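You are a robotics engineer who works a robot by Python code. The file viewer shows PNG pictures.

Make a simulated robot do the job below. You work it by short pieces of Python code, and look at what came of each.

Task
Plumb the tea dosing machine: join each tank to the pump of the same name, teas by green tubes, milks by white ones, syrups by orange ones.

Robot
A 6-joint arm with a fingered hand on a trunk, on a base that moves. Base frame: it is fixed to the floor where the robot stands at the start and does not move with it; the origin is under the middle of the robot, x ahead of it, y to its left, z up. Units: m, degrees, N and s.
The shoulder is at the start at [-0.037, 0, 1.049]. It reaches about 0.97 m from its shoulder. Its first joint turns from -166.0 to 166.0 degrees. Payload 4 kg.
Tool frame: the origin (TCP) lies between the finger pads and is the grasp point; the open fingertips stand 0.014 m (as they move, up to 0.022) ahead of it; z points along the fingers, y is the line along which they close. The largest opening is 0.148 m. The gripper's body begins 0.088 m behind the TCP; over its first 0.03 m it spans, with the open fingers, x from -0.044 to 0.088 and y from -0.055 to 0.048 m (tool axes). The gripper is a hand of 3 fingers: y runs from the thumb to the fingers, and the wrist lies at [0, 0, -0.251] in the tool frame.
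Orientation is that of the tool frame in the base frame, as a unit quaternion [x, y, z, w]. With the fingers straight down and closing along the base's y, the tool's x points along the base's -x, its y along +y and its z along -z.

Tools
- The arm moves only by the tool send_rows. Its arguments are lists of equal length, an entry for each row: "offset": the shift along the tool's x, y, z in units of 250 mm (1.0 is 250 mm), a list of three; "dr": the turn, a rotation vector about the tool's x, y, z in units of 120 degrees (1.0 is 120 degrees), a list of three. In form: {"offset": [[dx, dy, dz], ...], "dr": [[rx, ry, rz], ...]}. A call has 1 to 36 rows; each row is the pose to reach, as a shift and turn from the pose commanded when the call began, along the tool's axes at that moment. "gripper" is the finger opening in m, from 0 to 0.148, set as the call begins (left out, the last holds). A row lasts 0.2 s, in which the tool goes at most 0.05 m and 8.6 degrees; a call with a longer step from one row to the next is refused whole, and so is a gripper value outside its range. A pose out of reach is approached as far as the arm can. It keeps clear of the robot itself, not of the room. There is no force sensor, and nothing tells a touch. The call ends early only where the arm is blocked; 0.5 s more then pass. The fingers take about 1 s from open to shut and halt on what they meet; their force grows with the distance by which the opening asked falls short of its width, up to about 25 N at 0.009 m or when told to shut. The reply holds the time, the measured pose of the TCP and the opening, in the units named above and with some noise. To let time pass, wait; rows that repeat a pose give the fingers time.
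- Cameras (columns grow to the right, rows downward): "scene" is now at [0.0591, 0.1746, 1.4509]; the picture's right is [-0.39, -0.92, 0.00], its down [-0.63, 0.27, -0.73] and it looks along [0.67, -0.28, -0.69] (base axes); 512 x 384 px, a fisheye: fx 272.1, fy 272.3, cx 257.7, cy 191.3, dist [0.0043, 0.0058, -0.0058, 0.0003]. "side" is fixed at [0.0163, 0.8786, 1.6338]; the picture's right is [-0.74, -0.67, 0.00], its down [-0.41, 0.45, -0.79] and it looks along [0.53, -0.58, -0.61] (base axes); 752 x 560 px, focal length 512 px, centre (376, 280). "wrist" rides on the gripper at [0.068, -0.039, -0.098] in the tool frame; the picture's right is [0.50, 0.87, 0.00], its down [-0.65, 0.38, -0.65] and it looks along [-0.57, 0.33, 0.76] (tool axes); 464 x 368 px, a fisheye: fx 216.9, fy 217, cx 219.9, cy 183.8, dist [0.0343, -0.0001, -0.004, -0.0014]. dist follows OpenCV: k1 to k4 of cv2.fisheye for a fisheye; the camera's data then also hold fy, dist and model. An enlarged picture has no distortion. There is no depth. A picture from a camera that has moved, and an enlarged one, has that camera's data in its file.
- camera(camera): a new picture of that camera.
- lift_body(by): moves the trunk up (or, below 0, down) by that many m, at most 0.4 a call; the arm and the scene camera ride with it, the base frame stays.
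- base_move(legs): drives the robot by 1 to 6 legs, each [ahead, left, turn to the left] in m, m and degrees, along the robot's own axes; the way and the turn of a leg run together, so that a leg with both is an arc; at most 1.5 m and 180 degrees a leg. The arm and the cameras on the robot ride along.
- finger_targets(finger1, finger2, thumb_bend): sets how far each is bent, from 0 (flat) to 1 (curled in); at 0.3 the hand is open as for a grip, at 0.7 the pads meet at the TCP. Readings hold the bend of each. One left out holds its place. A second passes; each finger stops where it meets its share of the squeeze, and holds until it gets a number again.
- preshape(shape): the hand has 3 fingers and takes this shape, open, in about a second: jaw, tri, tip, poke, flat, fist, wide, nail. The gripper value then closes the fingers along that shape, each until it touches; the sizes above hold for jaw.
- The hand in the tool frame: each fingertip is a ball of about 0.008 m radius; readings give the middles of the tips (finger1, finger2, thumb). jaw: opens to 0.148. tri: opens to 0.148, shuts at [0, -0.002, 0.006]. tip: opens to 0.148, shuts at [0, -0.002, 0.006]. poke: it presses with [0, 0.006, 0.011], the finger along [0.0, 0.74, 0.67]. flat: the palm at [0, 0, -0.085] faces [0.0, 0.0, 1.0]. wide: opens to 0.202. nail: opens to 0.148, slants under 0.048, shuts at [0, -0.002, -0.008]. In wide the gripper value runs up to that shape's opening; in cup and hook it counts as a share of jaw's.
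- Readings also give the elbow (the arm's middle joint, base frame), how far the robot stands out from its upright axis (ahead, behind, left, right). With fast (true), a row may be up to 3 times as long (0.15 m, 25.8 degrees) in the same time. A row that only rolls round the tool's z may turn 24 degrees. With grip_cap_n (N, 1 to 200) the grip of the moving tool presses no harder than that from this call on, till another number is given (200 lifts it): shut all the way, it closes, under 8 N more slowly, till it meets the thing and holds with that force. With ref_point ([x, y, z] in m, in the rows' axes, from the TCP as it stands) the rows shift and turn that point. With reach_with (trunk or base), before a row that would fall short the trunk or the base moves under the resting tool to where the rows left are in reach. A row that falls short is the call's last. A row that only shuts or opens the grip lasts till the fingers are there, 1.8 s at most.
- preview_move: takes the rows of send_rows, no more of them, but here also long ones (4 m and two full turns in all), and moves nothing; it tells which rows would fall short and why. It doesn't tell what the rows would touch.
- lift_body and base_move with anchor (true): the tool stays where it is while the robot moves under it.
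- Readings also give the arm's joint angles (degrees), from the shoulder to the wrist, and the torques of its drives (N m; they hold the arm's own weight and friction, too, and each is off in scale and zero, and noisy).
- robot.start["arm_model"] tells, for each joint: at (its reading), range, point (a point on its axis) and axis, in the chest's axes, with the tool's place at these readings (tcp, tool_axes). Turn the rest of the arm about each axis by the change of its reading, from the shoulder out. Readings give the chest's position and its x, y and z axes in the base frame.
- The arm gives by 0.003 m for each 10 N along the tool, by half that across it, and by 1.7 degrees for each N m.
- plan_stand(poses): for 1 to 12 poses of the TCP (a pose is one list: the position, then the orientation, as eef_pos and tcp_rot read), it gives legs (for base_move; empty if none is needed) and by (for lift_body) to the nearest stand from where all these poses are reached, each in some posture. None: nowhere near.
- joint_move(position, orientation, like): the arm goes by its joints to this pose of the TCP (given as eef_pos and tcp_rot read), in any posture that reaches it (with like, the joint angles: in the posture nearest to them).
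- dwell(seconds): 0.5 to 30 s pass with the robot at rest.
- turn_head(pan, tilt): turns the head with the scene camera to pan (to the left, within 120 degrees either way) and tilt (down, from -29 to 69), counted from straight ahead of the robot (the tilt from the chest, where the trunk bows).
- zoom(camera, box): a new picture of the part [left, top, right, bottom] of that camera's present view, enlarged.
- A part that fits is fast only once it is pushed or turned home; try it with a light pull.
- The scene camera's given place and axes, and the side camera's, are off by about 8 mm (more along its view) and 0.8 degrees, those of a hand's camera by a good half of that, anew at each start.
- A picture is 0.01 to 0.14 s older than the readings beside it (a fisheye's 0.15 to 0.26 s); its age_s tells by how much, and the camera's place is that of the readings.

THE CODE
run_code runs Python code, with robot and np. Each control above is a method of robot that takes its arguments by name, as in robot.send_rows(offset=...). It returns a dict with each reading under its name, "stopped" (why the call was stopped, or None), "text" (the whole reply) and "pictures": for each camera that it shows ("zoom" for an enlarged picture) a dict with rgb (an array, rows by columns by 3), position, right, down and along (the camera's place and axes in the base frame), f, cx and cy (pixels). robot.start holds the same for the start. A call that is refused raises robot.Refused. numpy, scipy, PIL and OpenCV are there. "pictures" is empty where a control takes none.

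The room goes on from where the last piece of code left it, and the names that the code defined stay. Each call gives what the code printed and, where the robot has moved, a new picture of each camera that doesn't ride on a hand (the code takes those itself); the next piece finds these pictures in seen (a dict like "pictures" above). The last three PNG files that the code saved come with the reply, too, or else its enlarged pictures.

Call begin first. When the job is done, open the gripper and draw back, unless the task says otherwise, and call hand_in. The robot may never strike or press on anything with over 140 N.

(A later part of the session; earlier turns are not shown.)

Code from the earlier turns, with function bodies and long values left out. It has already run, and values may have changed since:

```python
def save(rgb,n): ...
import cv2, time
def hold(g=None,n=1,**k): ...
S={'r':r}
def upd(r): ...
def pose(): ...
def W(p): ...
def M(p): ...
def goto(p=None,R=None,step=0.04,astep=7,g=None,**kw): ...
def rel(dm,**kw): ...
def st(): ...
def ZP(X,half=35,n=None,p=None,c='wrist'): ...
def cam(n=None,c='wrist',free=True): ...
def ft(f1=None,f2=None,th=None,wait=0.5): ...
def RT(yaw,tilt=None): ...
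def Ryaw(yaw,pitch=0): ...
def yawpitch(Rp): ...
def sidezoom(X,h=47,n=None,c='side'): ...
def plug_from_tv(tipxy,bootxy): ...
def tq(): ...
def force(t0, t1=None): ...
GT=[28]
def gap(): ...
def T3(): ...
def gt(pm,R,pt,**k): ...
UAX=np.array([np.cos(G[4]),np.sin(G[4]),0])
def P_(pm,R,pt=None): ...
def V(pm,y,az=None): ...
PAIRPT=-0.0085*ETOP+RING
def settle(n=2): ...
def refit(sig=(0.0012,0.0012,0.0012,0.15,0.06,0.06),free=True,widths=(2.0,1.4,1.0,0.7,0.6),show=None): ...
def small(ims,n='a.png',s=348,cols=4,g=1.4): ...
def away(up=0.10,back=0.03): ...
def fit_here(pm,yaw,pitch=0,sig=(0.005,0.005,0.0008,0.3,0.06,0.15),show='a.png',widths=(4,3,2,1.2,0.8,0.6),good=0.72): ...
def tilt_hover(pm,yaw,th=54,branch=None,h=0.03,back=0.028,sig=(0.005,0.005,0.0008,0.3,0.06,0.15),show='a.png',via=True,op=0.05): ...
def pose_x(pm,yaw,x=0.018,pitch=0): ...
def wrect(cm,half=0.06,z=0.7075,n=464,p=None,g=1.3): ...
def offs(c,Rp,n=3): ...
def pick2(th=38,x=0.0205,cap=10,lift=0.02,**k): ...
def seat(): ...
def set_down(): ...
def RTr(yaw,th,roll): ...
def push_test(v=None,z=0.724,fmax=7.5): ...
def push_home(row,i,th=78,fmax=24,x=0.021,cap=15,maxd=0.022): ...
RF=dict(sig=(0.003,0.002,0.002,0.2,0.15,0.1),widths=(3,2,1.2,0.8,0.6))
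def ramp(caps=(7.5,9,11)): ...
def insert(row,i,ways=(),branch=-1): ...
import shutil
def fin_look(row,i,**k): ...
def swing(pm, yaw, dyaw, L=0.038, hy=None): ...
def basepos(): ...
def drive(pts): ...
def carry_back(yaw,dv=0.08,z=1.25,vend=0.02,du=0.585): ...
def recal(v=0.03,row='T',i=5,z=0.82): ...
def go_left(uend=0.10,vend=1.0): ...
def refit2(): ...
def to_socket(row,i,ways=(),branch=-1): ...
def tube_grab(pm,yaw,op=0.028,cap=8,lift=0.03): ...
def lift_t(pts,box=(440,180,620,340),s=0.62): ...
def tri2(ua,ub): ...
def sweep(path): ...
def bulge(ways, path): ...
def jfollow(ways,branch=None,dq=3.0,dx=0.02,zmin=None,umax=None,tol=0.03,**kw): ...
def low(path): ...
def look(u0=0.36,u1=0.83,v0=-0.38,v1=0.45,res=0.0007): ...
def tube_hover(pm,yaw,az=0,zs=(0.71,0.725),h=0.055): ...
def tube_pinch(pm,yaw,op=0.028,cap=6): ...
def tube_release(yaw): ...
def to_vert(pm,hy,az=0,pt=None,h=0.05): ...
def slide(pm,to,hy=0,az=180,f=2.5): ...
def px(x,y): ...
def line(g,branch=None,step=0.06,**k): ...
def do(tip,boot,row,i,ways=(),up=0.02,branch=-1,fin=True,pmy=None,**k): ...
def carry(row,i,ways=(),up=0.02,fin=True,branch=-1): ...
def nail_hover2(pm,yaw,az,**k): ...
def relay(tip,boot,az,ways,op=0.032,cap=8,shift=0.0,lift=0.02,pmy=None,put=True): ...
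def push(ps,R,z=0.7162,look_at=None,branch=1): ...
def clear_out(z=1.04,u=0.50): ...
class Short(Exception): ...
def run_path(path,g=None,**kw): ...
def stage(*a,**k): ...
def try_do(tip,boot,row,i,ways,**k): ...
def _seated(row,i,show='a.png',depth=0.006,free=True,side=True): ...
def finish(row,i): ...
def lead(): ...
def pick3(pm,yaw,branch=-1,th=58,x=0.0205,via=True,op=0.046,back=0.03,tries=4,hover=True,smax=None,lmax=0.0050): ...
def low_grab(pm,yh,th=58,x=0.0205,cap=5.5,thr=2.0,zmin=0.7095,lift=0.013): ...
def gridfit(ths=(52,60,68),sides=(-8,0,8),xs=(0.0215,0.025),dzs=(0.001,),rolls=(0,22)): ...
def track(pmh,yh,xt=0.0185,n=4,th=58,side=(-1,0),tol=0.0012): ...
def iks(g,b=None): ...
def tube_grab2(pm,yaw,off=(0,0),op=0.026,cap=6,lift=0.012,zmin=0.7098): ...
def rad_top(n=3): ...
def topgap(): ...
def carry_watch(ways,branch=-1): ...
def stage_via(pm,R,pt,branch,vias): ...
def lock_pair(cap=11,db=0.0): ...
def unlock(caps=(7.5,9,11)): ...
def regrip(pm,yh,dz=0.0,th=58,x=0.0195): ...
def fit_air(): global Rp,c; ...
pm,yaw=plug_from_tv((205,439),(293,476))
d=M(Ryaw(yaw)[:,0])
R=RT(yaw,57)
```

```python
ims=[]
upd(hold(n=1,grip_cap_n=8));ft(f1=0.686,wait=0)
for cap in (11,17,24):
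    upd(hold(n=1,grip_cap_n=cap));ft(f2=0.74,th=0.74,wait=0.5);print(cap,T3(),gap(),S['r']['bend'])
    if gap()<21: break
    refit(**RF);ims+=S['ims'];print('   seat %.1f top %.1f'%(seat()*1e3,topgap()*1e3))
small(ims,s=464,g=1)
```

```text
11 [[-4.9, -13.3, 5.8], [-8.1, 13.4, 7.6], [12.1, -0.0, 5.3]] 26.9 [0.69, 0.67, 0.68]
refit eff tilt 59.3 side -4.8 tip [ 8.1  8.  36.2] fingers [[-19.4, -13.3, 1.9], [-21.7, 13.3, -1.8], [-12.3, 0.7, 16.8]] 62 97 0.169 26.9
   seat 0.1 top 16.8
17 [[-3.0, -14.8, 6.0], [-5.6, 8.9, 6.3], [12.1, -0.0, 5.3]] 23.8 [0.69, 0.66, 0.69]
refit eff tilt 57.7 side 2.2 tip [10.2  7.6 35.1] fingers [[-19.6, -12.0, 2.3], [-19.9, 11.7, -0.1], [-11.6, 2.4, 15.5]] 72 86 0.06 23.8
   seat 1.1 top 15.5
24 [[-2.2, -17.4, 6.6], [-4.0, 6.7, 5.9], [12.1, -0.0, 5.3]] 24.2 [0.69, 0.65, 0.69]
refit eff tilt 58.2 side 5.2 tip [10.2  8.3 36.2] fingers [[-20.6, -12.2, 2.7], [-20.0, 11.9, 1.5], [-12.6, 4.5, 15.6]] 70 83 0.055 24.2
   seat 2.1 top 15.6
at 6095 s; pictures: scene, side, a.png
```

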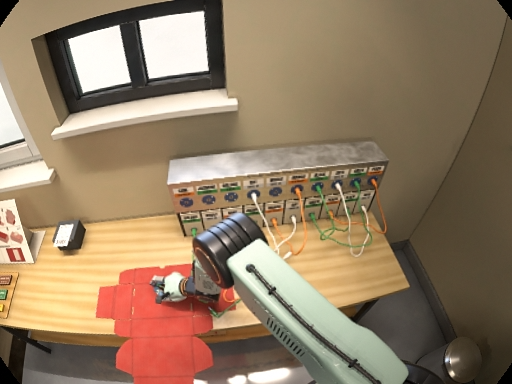

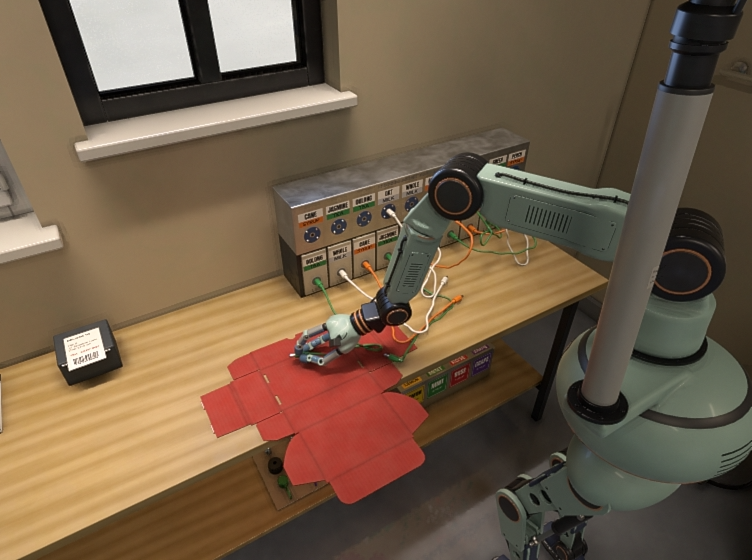

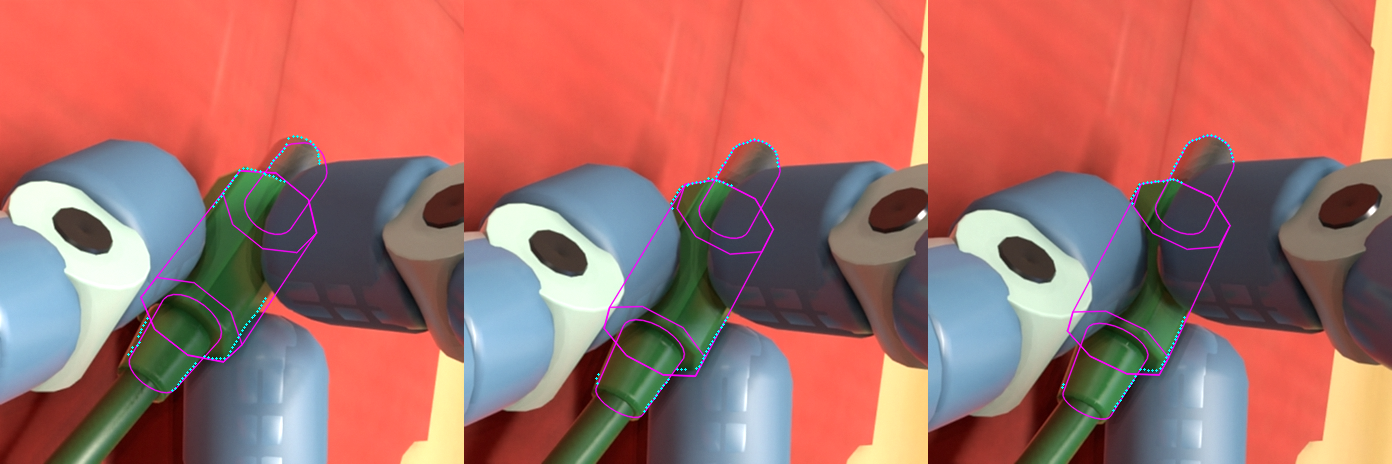

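```python
def pair_hold(caps=(11,16),b=0.665):
    ims=[];upd(hold(n=1,grip_cap_n=8));ft(f1=b,wait=0)
    for cap in caps:
        upd(hold(n=1,grip_cap_n=cap));ft(f2=0.74,th=0.74,wait=0.5);print(cap,T3(),gap(),S['r']['bend'])
        if gap()<21: break
        refit(**RF)
        if S['info']['inl']<0.72*S['info']['n']: gridfit(ths=(54,62),sides=(-3,4),xs=(0.020,),dzs=(0.001,))
        ims+=S['ims'];print('   seat %.1f top %.1f'%(seat()*1e3,topgap()*1e3))
    return ims
def regrip2(pm,yh,dz=0.0,th=58,x=0.0195):
    pmh=np.array([pm[0],pm[1],0.7150+dz]);gt(pmh,RTr(yh,th,2),PAIRPT,step=0.003,astep=2);upd(hold(0.022,n=3,grip_cap_n=8));pmh[2]=0.717+dz;gt(pmh,RTr(yh,th,2),PAIRPT);settle(1)
    fit_here(pmh*[1,1,0]+[0,0,0.7125+dz]+0.006*M(Ryaw(yh)[:,0]),yh,show=None);c,Rp=S['tp'];a=M(Rp[:,0]);print('x',(M(c)-pmh)@a)
    if S['info']['inl']<70: small(S['ims']);return False
    pmh=M(c)-x*a;S['pmh']=pmh;S['yh']=yawpitch(Rp)[0];return low_grab(pmh,S['yh'],th=th,dz=dz)
pmh=M(S['cmd'][0]+S['cmd'][1]@PAIRPT);print(pmh)
if regrip2(pmh,65,dz=0.002,th=59,x=0.020): small(S['pims']+pair_hold(),s=464,g=1)
```

```text
[0.5841 0.5452 0.7274]
plug [0.5875 0.5547 0.7159] [71.6 -3.9] {'x': [4.0, 0.9, 1.4, 15.4, 4.7, 6.0], 'inl': 119, 'n': 132, 'mad': 0.068}
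x 0.024222719569856433
[(0.7188, 0.2), (0.718, 0.6), (0.7172, 0.6), (0.7164, 3.2)]
shut [-0.7  0.5  3.3] 0.0164 [[-18.5, -13.4, 2.6], [-19.4, 12.2, 1.1], [-13.8, -0.5, 15.7]] 25.8
eff tilt 59.3 side 0.2 tip [ 8.3  4.6 35.3] fingers [[-19.7, -13.7, 0.2], [-21.5, 13.9, 0.1], [-12.6, 0.5, 16.8]] {'x': [0.1, -0.1, 2.0, 3.4, -1.7, 0.2], 'inl': 98, 'n': 105, 'mad': 0.061} 0.0166
held True 27.6 seat 0.2 lead 8.0
11 [[-5.7, -14.9, 6.1], [-7.4, 12.1, 7.5], [15.3, 0.4, 5.2]] 27.1 [0.67, 0.66, 0.68]
refit eff tilt 58.5 side -1.9 tip [ 8.3  7.8 36.8] fingers [[-20.7, -13.5, 1.7], [-21.3, 13.5, -0.6], [-11.0, 2.1, 20.0]] 98 101 0.097 27.1
   seat 0.6 top 20.0
16 [[-3.9, -16.4, 5.7], [-5.0, 8.5, 6.7], [15.3, 0.4, 5.2]] 24.9 [0.67, 0.65, 0.69]
refit eff tilt 52.3 side -1.0 tip [10.9 10.9 35.4] fingers [[-21.0, -13.0, 3.3], [-21.3, 11.9, 1.8], [-10.0, 3.9, 18.8]] 41 70 0.232 24.9
eff tilt 57.8 side 1.2 tip [10.   9.4 36.2] fingers [[-21.4, -12.5, 1.6], [-20.7, 12.4, 0.1], [-11.3, 4.0, 18.1]] {'x': [1.0, 0.6, -0.3, 0.5, 3.8, 4.1], 'inl': 81, 'n': 92, 'mad': 0.075} 0.0071 seat 0.0008624700390698787 lead 0.009756106769271584
   seat 0.9 top 18.1
at 6120 s; pictures: scene, side, a.png
```

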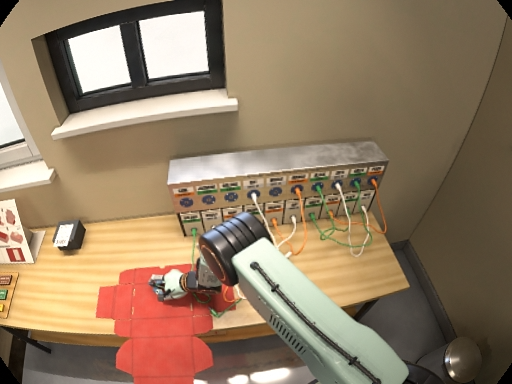

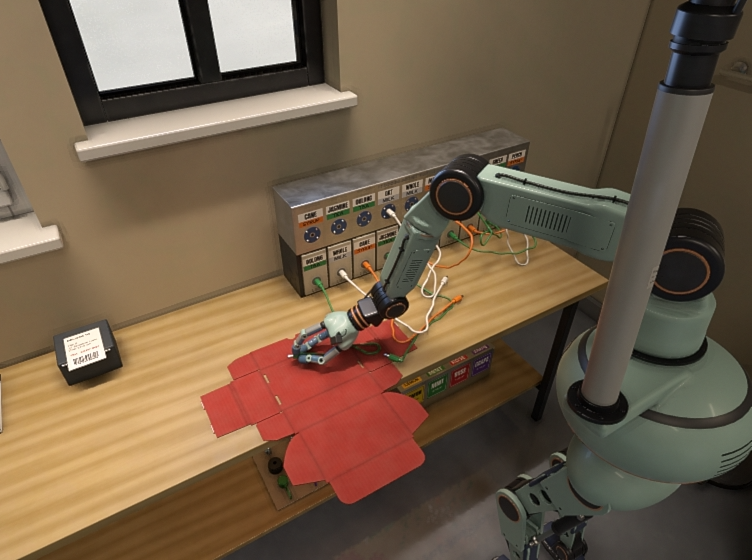

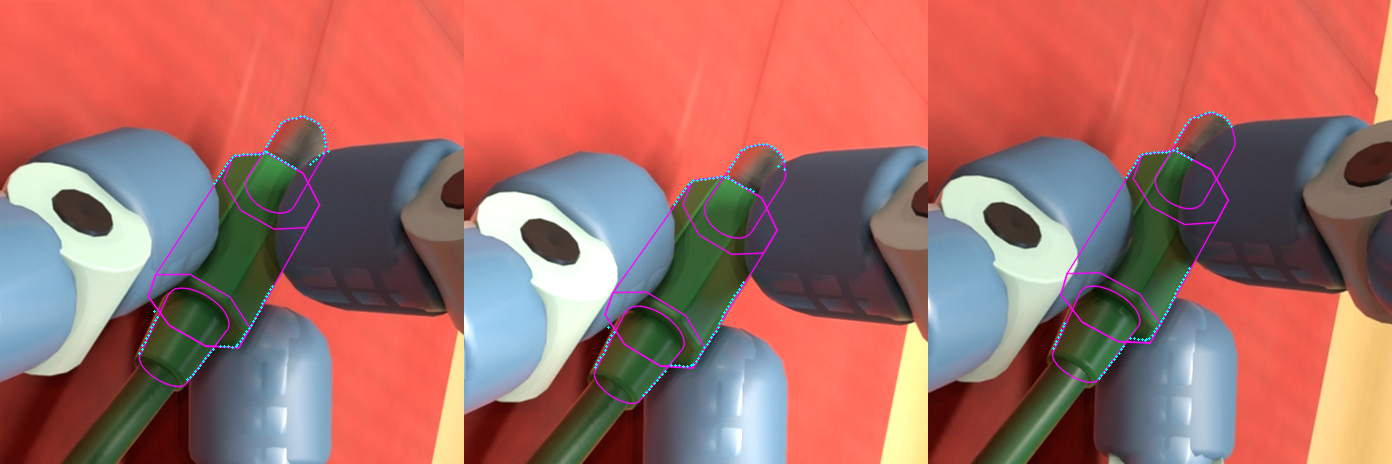

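```python
WA=[(0.60,0.52,0.78,62),(0.615,0.46,0.84,42),(0.64,0.38,0.89,18),(0.675,0.30,0.915,4),(0.715,0.247,0.907,0)]
def carry_watch(ways,branch=-1):
    ims=[];s0=seat()
    for w in ways:
        jfollow([pose_x(w[:3],w[3])],branch,dq=2.5,dx=0.014,zmin=0.72,umax=0.80);settle(1)
        if gap()<21: print('LOST at',w);break
        refit(**RF);ims+=S['ims'];print('   seat %.1f top %.1f'%(seat()*1e3,topgap()*1e3))
        if seat()>s0+0.0016 and seat()>0.0022: print('slipping at',w);break
    else: S['cims']=ims;return True
    S['cims']=ims;return False
rel((0,0,0.015),step=0.006);ok=carry_watch(WA);print(ok);small(S['cims'][-4:],g=1)
```

```text
refit eff tilt 56.7 side 1.7 tip [10.9  9.9 35.9] fingers [[-21.9, -12.2, 1.2], [-20.9, 12.7, -0.2], [-11.3, 4.3, 17.5]] 57 69 0.097 24.9
   seat 0.5 top 17.5
refit eff tilt 52.8 side 2.2 tip [12.9 10.7 34.2] fingers [[-21.7, -12.2, 1.0], [-20.7, 12.7, -0.5], [-9.9, 4.1, 16.6]] 67 76 0.057 24.9
   seat 0.2 top 16.6
refit eff tilt 46.6 side 1.8 tip [14.4 11.9 32.7] fingers [[-21.6, -12.1, 2.4], [-20.8, 12.8, 0.9], [-8.2, 4.2, 16.6]] 81 90 0.074 24.9
   seat 1.6 top 16.6
refit eff tilt 29.5 side 2.3 tip [18.4 14.  25.6] fingers [[-22.7, -12.0, 0.8], [-19.4, 12.7, 2.7], [-2.1, 3.3, 14.0]] 64 92 0.085 25.0
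   seat 1.7 top 14.0
LOST at (0.715, 0.247, 0.907, 0)
False
at 6135 s; pictures: scene, side, a.png
```

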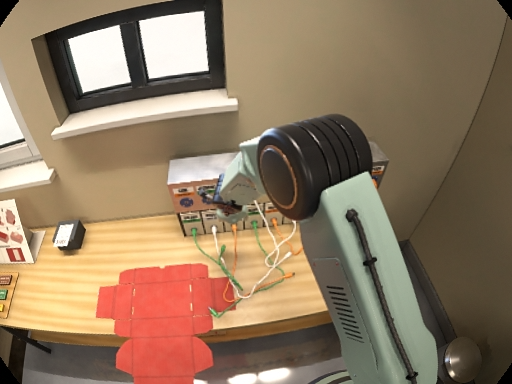

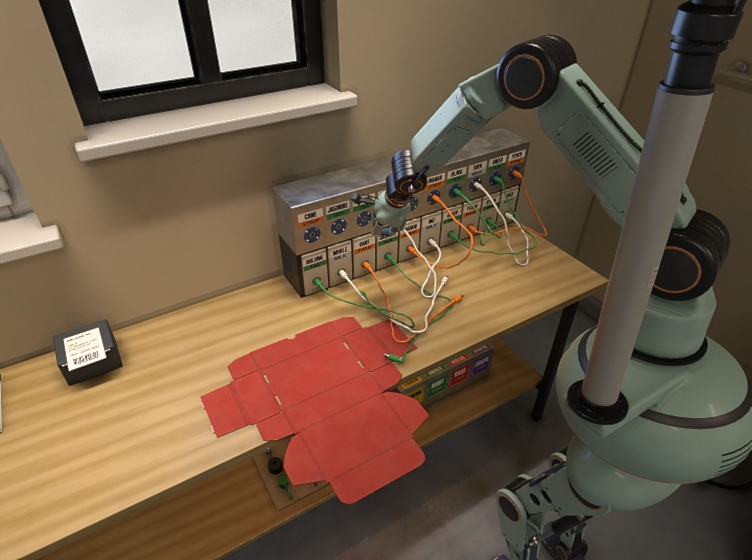

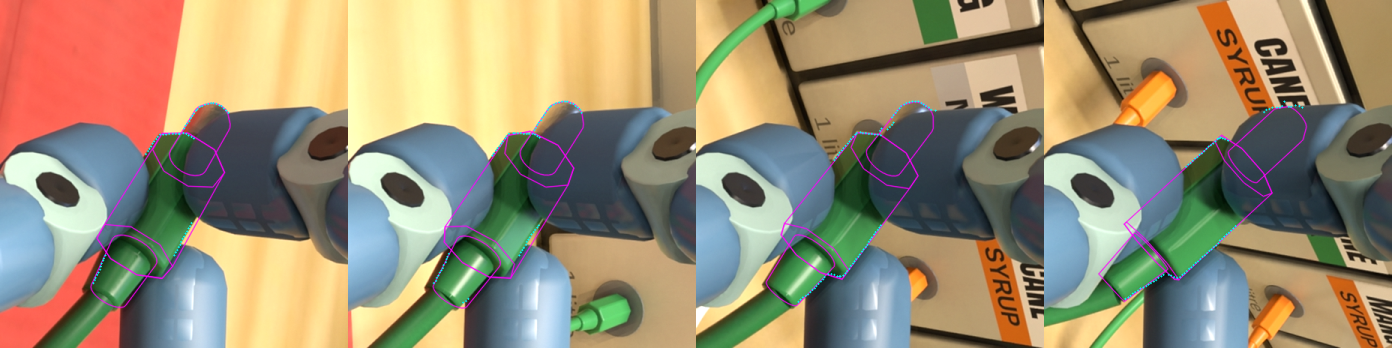

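```python
rel(-UAX*0.03+[0,0,0.01],step=0.01);upd(hold(0.04,n=2,grip_cap_n=11));away(0.10,0.07);look(0.42,0.82,0.05,0.55,res=0.0005)
zs=sidezoom(W((0.65,0.28,0.74)),55);save(zs['rgb'],'b.png')
```

```text
at 6148 s; pictures: scene, side, a.png, b.png
```

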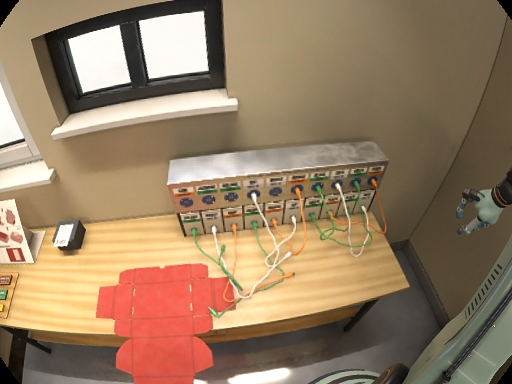

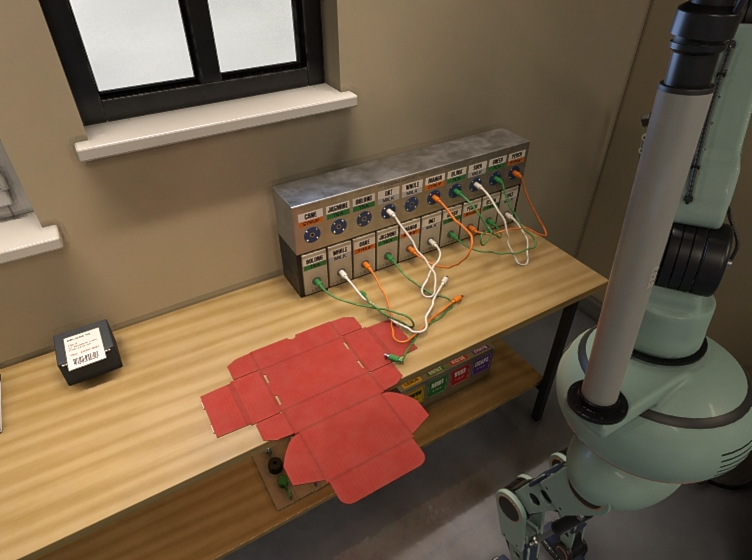

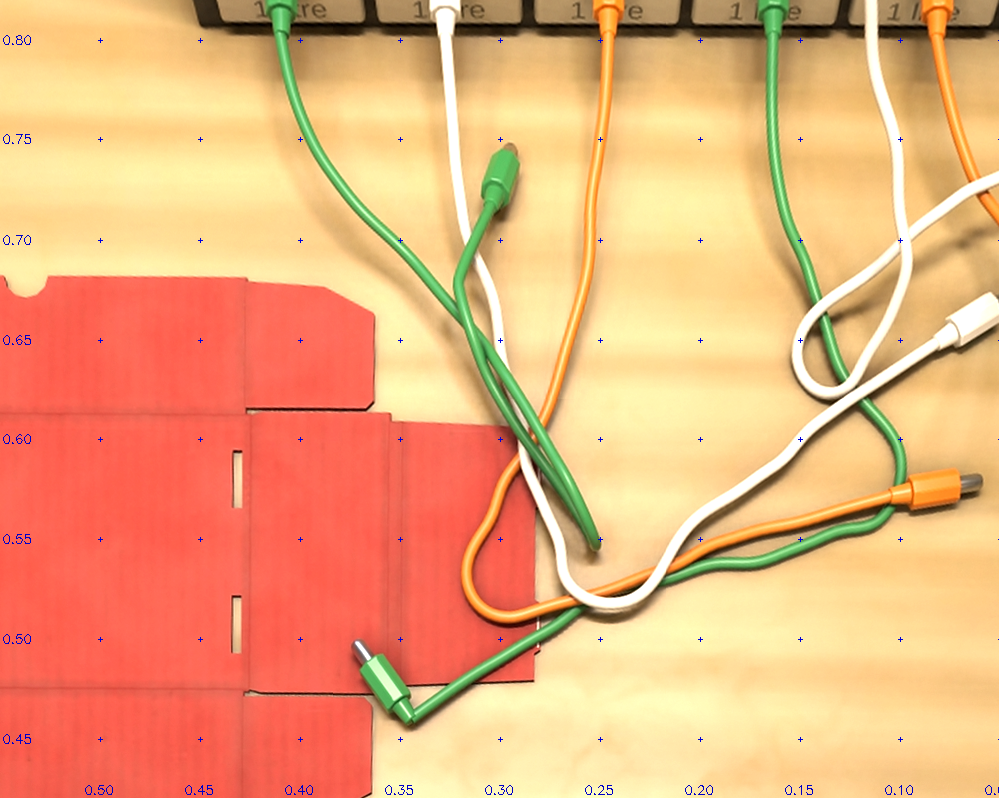

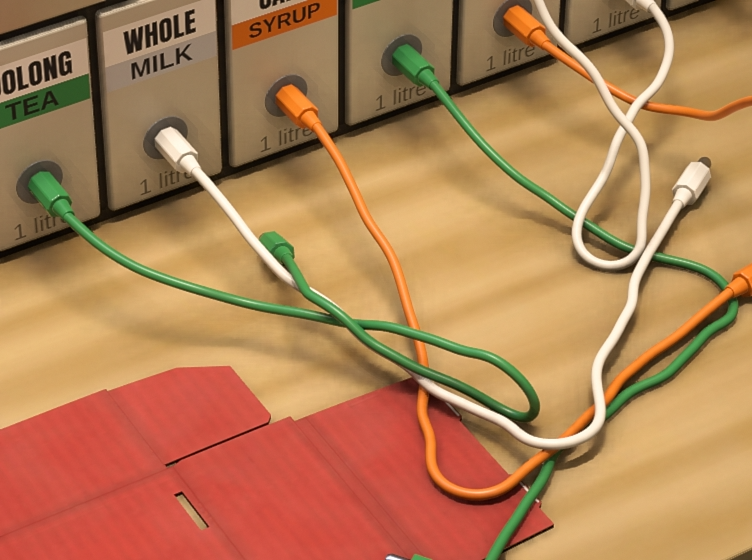

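```python
tube_hover((0.662,0.316,0.745),0,az=180,zs=(0.735,0.755),h=0.05);st()
```

```text
t 6161.6 M [0.6617 0.3202 0.7866] q [-22.9, 64.4, 0.0, 67.3, -2.8, 43.9, -65.1] w 0.0399 err [-0.19  0.15 -0.12] [-0.09  0.13  0.01]
at 6162 s; pictures: scene, side, a.png
```

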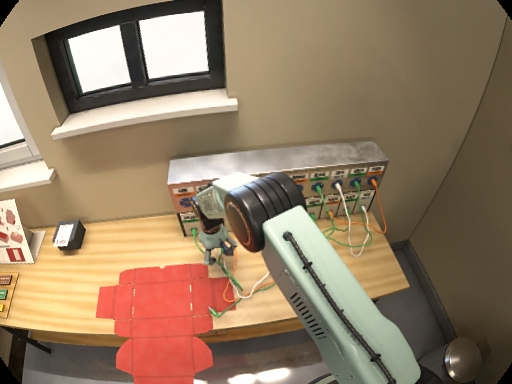

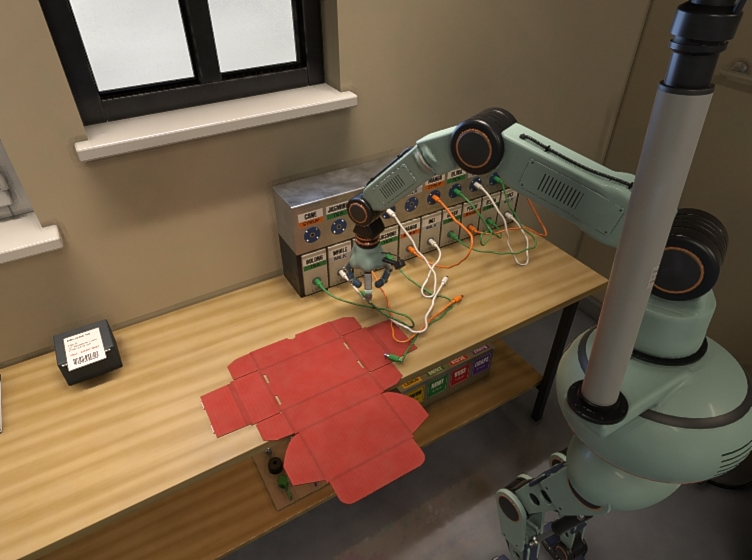

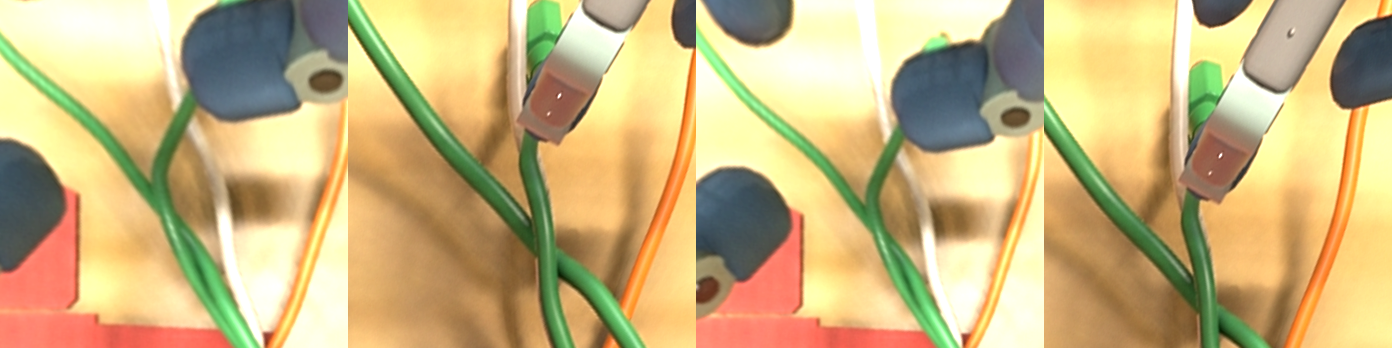

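```python
S['az']=240;print(iks(V((0.672,0.314,0.745),-20),1),iks(V((0.56,0.485,0.72),80),1))
goto(*V((0.672,0.314,0.79),-20),step=0.01,astep=8)
tube_pinch((0.672,0.3138,0.7455),-20,op=0.026,cap=6)
lift_t([(0.66,0.31,0.775,-15),(0.635,0.32,0.82,5),(0.61,0.40,0.83,50)],box=(290,230,470,365))
```

```text
[[-22, 71, 0, 61, -3, 43, -106]] []
0.0001 [[-2.7, -5.7, -6.3], [-3.8, 6.7, -6.1], [6.7, -0.6, -6.1]]
0.0001 0.0001 0.0001
at 6178 s; pictures: scene, side, a.png
```

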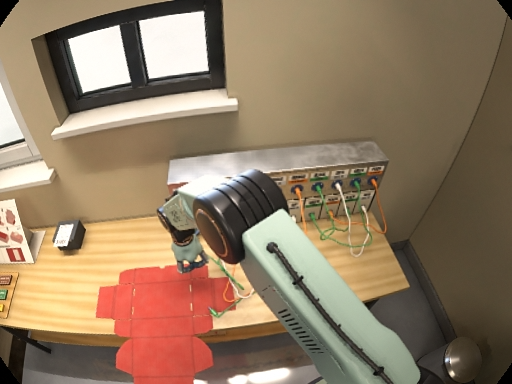

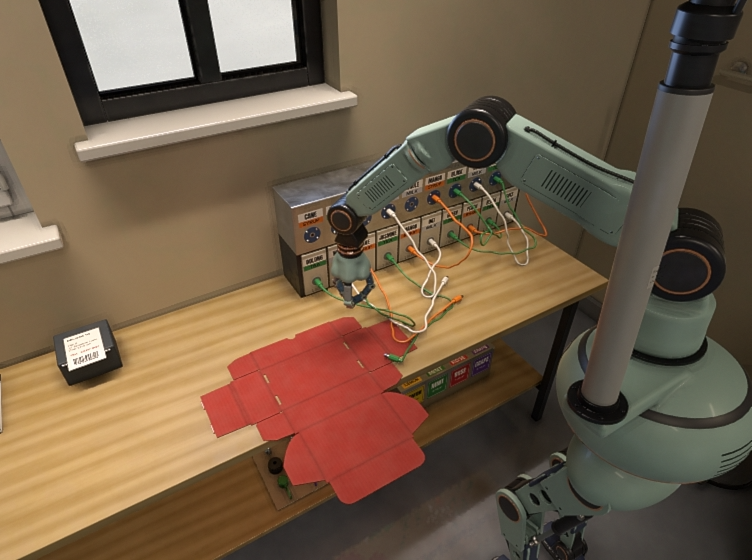

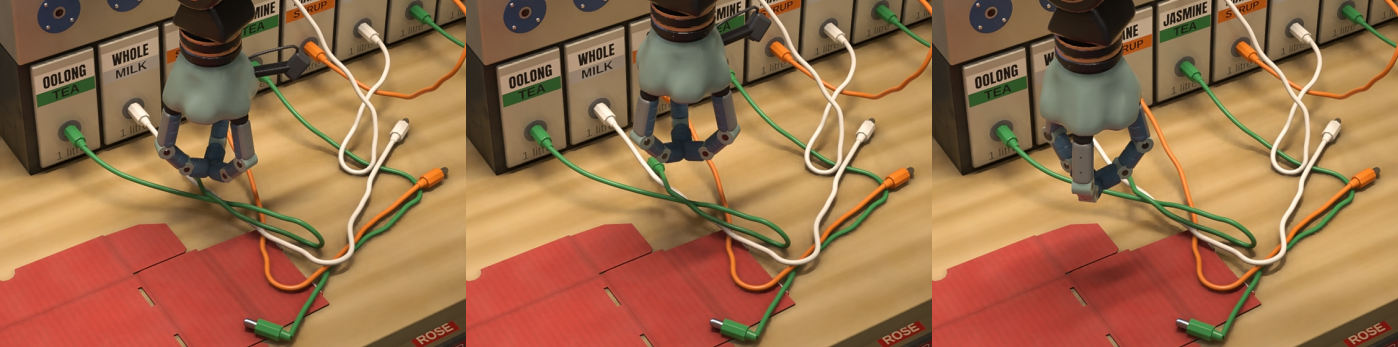

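```python
upd(hold(0.04,n=2));S['az']=120;jfollow([V((0.63,0.35,0.84),0),V((0.668,0.315,0.785),-15)],1,dq=3.5,dx=0.02);settle(2)
def two_view(pm,zs_=(0.73,0.75),half=0.05):
    p=cam();sd=sidezoom(W(pm),40);ims=[]
    for z in zs_: ims+=[wrect(pm,half,z,n=348,p=p,g=1.3),wrect(pm,half,z,n=348,p=sd,g=1.3)]
    for im in ims: cv2.drawMarker(im,(174,174),(0,0,255),cv2.MARKER_CROSS,8,1)
    save(np.hstack(ims),'a.png');print(M(np.array(p['position'])))
two_view((0.675,0.313,0.74));st()
```

```text
[0.6162 0.3609 0.8688]
t 6189.9 M [0.6704 0.3164 0.7753] q [-22.1, 66.6, 0.0, 64.0, -2.3, 45.0, 8.7] w 0.0397 err [-0.9   0.21 -0.9 ] [ 0.07  0.12 -0.05]
at 6190 s; pictures: scene, side, a.png
```

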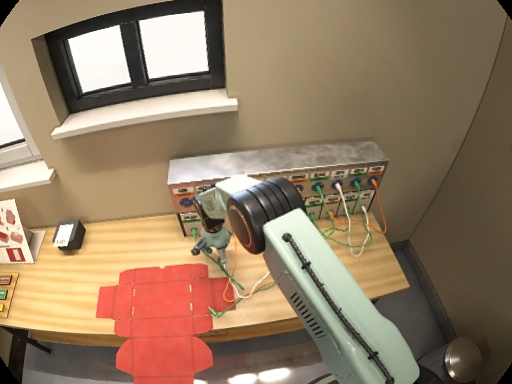

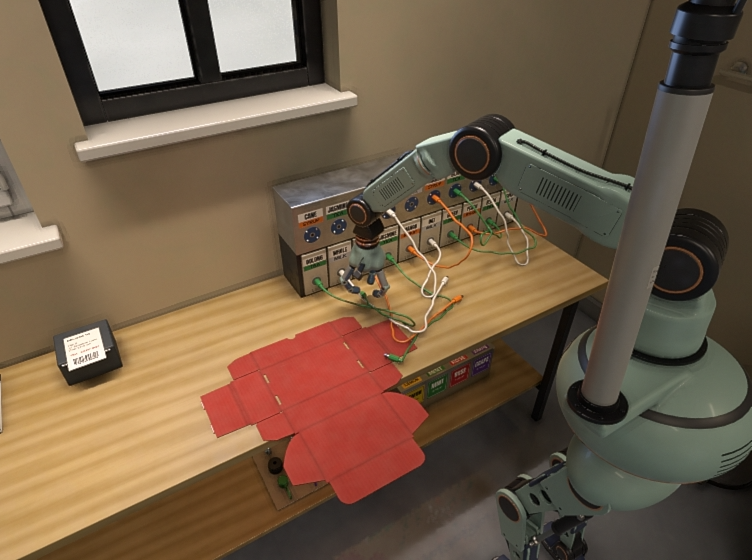

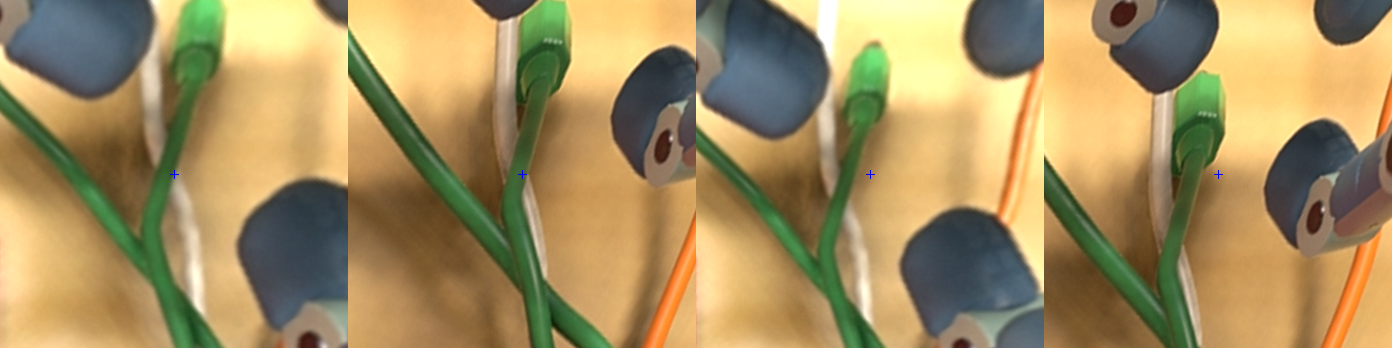

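```python
pm=np.array([0.669,0.319,0.740]);yw=-17
upd(hold(0.021,n=2,grip_cap_n=6));goto(*V(pm+[-0.001,-0.0035,0.02],yw),step=0.01,astep=5);goto(*V(pm+[-0.001,-0.0035,0],yw),step=0.004);upd(hold(n=1));ims=[ZP(pose()[0],60)['rgb']]
goto(*V(pm,yw),step=0.003);upd(hold(0.0,n=1));upd(hold(n=2));print(S['r']['width'],T3())
rel((-0.004,0,0.02),step=0.006);upd(hold(n=2));zs=sidezoom(W((0.66,0.32,0.75)),40)
small(ims+[ZP(pose()[0],70)['rgb'],zs['rgb'][48:512,144:608]],s=464,g=1.2)
```

```text
0.0004 [[-4.6, -6.1, -7.1], [-4.0, 6.3, -7.9], [10.9, 0.1, -6.0]]
at 6198 s; pictures: scene, side, a.png
```

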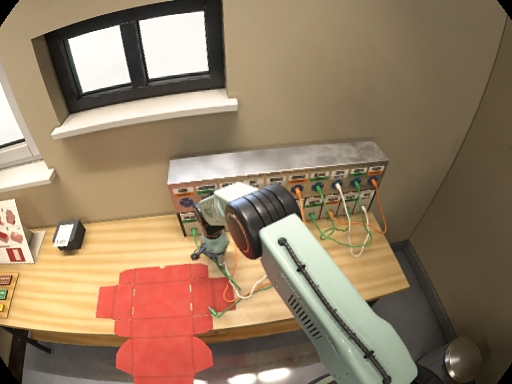

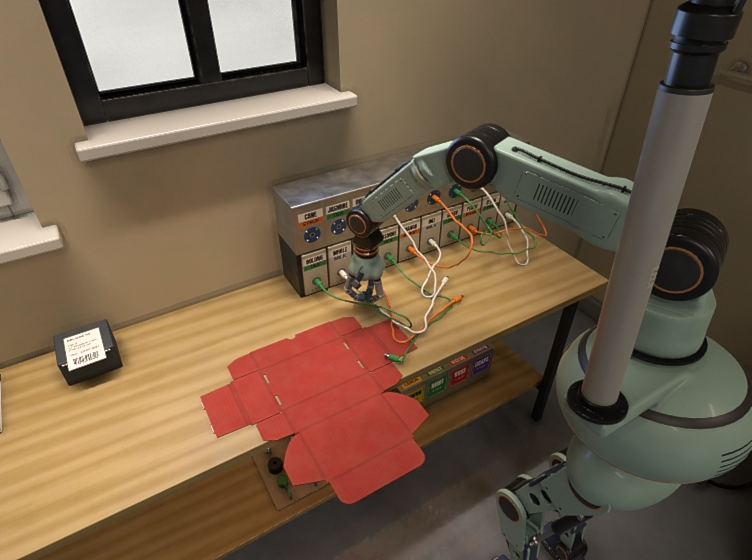

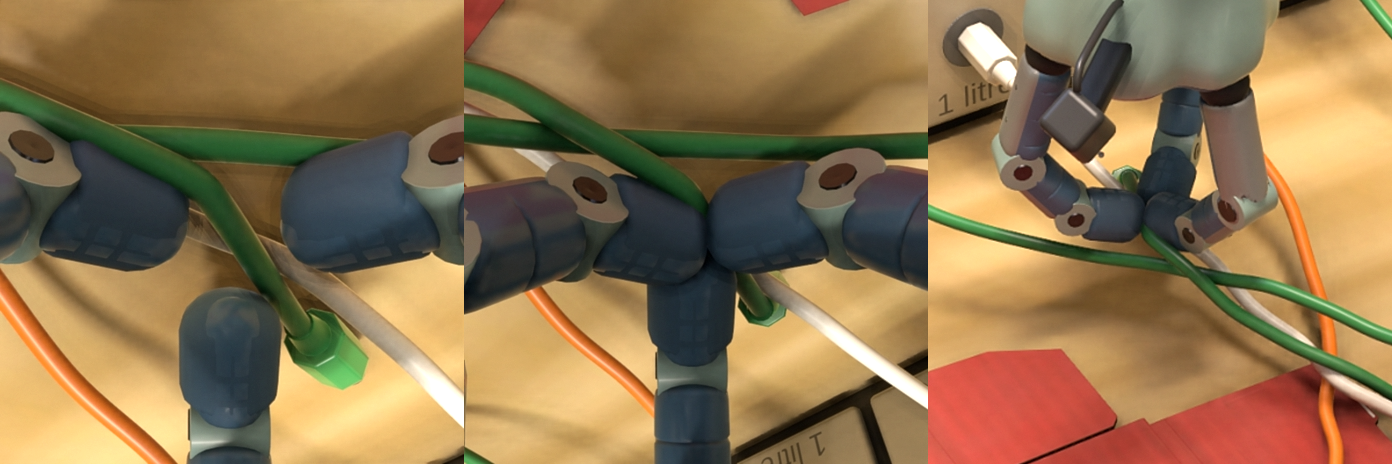

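```python
lift_t([(0.64,0.32,0.83,0),(0.61,0.41,0.83,50),(0.585,0.53,0.80,72),(0.58,0.53,0.762,72),(0.573,0.505,0.735,72),(0.57,0.495,0.722,72)],box=(250,260,450,410));shutil.copy('a.png','b.png')
goto(*V((0.57,0.495,0.719),72),step=0.003)
def tube_release(yaw):
    d=-M(Ryaw(yaw+(90 if S['az']%120==0 else -90))[:,0])
    for w in (0.02,0.04,0.06,0.075):
        p,R=S['cmd'];run_path([(p+W(d*0.008+[0,0,0.005]),R)]*2,g=w)
    upd(hold(n=2));rel(-d*0.02+[0,0,0.012],step=0.008);rel((0,0,0.04),step=0.01)
tube_release(72);upd(hold(0.046,n=2));look(0.42,0.82,0.2,0.68,res=0.0005)
```

```text
0.0004 0.0004 0.0004 0.0004 0.0004 0.0004
at 6234 s; pictures: scene, side, b.png, a.png
```

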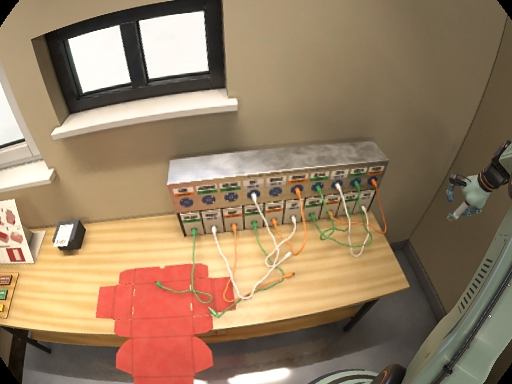

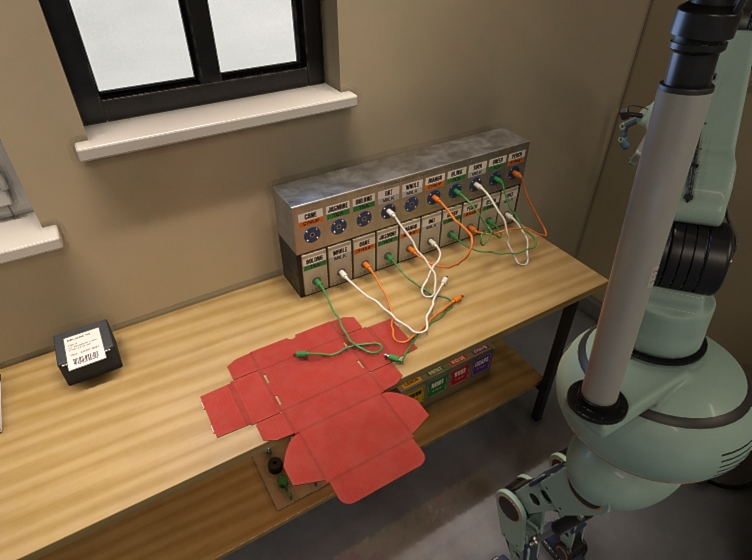

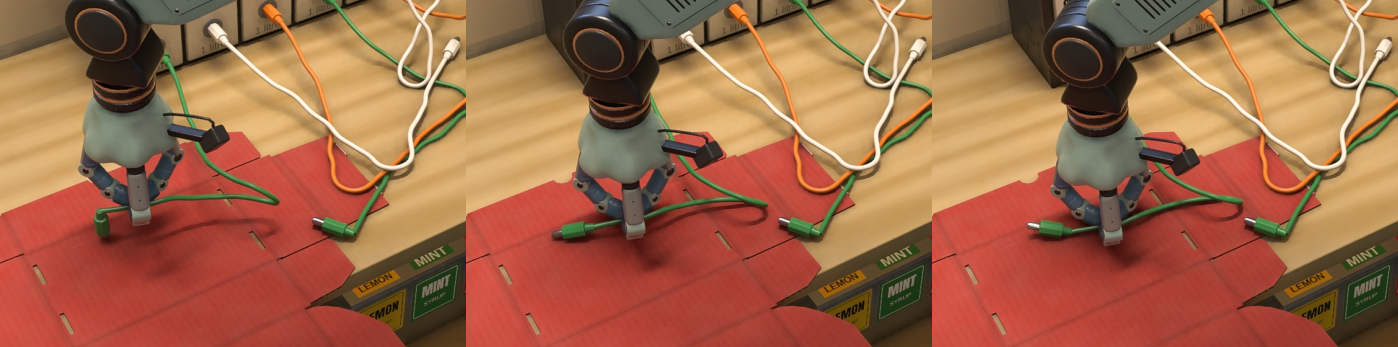

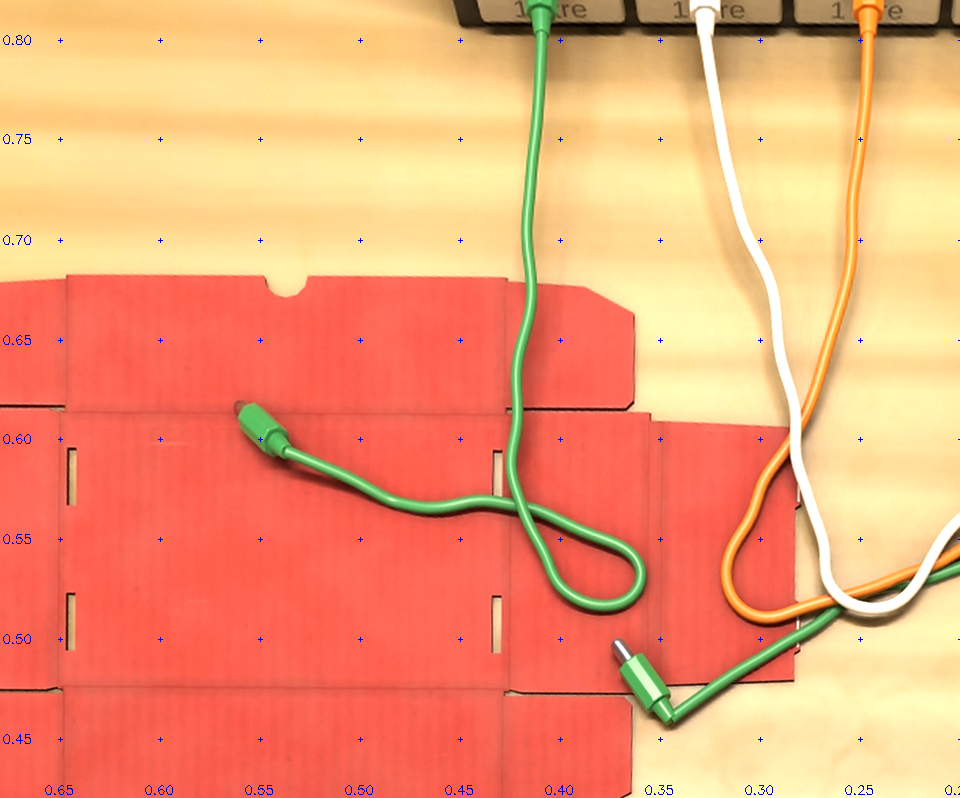

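```python
pm=np.array([0.601,0.546,0.72]);yaw=50;d=M(Ryaw(yaw)[:,0]);R=RT(yaw,55)
upd(robot.preshape(shape='jaw'));upd(hold(0.06,n=1));stage_via(pm,R,PAIRPT,-1,[(0.475,80,57),(0.45,45,55)]);line(P_(pm-0.045*d+[0,0,0.11],R,PAIRPT),-1)
line(P_(pm-0.018*d+[0,0,0.03],R,PAIRPT),-1);settle(2)
best=None
for pt in (-10,-25,-40):
    fit_here(pm,yaw,pitch=pt,sig=(0.005,0.005,0.003,0.3,0.2,0.15),show=None)
    if best is None or S['info']['inl']>best[0]['inl']: best=(S['info'],S['tp'],S['ims'])
S['info'],S['tp'],S['ims']=best;zs=sidezoom(W(pm),25)
small(S['ims']+[zs['rgb'][48:512,144:608]],s=464,g=1)
```

```text
plug [0.5994 0.5443 0.7184] [ 42.9 -21.8] {'x': [-2.0, 0.1, -2.0, 17.7, 10.8, -8.4], 'inl': 91, 'n': 110, 'mad': 0.097}
plug [0.5996 0.5444 0.7181] [ 42.9 -21.8] {'x': [-1.1, 0.0, -2.6, -25.3, -1.5, -7.2], 'inl': 93, 'n': 110, 'mad': 0.112}
plug [0.6007 0.5447 0.717 ] [ 42.8 -22. ] {'x': [1.0, -0.6, -3.0, -22.6, -16.1, -10.2], 'inl': 90, 'n': 109, 'mad': 0.125}
at 6252 s; pictures: scene, side, a.png
```

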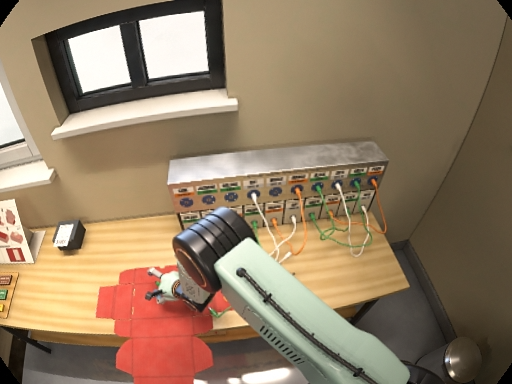

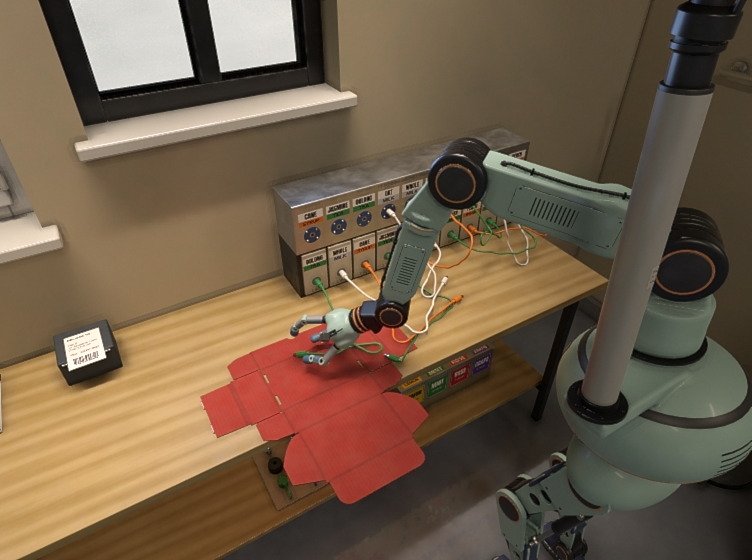

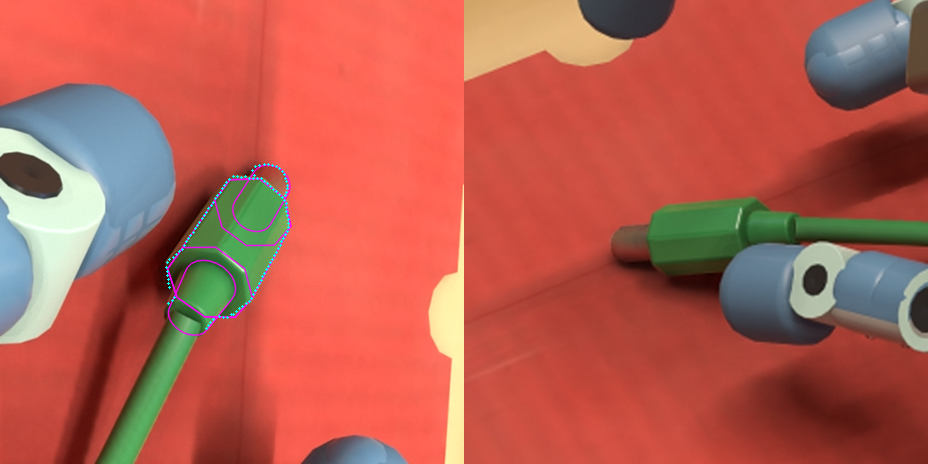

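```python
c,Rp=S['tp'];Rr=RTr(43,40,2);GT[0]=40;pmh=M(c-0.0195*Rp[:,0])+[0,0,0.001];print(pmh,iks(P_(pmh,Rr,PAIRPT),-1))
jfollow([P_(pmh-0.006*d+[0,0,0.024],Rr,PAIRPT)],-1,dq=2,dx=0.01);upd(hold(0.028,n=3,grip_cap_n=5.5));t0=S['t0']=tq();ims=[]
gt(pmh+[0,0,0.006],Rr,PAIRPT,step=0.004);settle(1);ims+=fit_air()
pmh=M(c-0.0195*Rp[:,0]);gt(pmh+[0,0,0.0005],Rr,PAIRPT,step=0.003);upd(hold(0.0225,n=3));settle(1);print(force(t0).round(1));ims+=fit_air()
small(ims,s=464,g=1.1)
```

```text
[0.5959 0.5409 0.7212] [[-40, 70, 0, 84, -3, -18, 60]]
plug [0.5979 0.5434 0.72  ] [ 42.8 -22.8] {'x': [-2.5, 0.5, 1.0, -16.2, 1.0, 0.1], 'inl': 116, 'n': 131, 'mad': 0.097}
eff tilt 62.8 side -0.9 tip [ 2.3  1.  38.3] fingers [[-21.2, -20.0, 2.9], [-21.2, 18.1, 2.9], [-6.0, -0.3, 32.0]] seat 2.9 38.1
[ 0.4  0.1 -0.7]
plug [0.5992 0.5432 0.7204] [ 43.  -24.8] {'x': [0.7, -1.1, 0.7, -10.3, 1.9, 0.4], 'inl': 117, 'n': 135, 'mad': 0.104}
eff tilt 64.8 side -0.8 tip [ 4.7  4.  36.5] fingers [[-21.1, -15.5, -2.1], [-20.6, 17.2, -1.2], [-8.1, 1.8, 24.0]] seat -1.7 32.7
at 6259 s; pictures: scene, side, a.png
```

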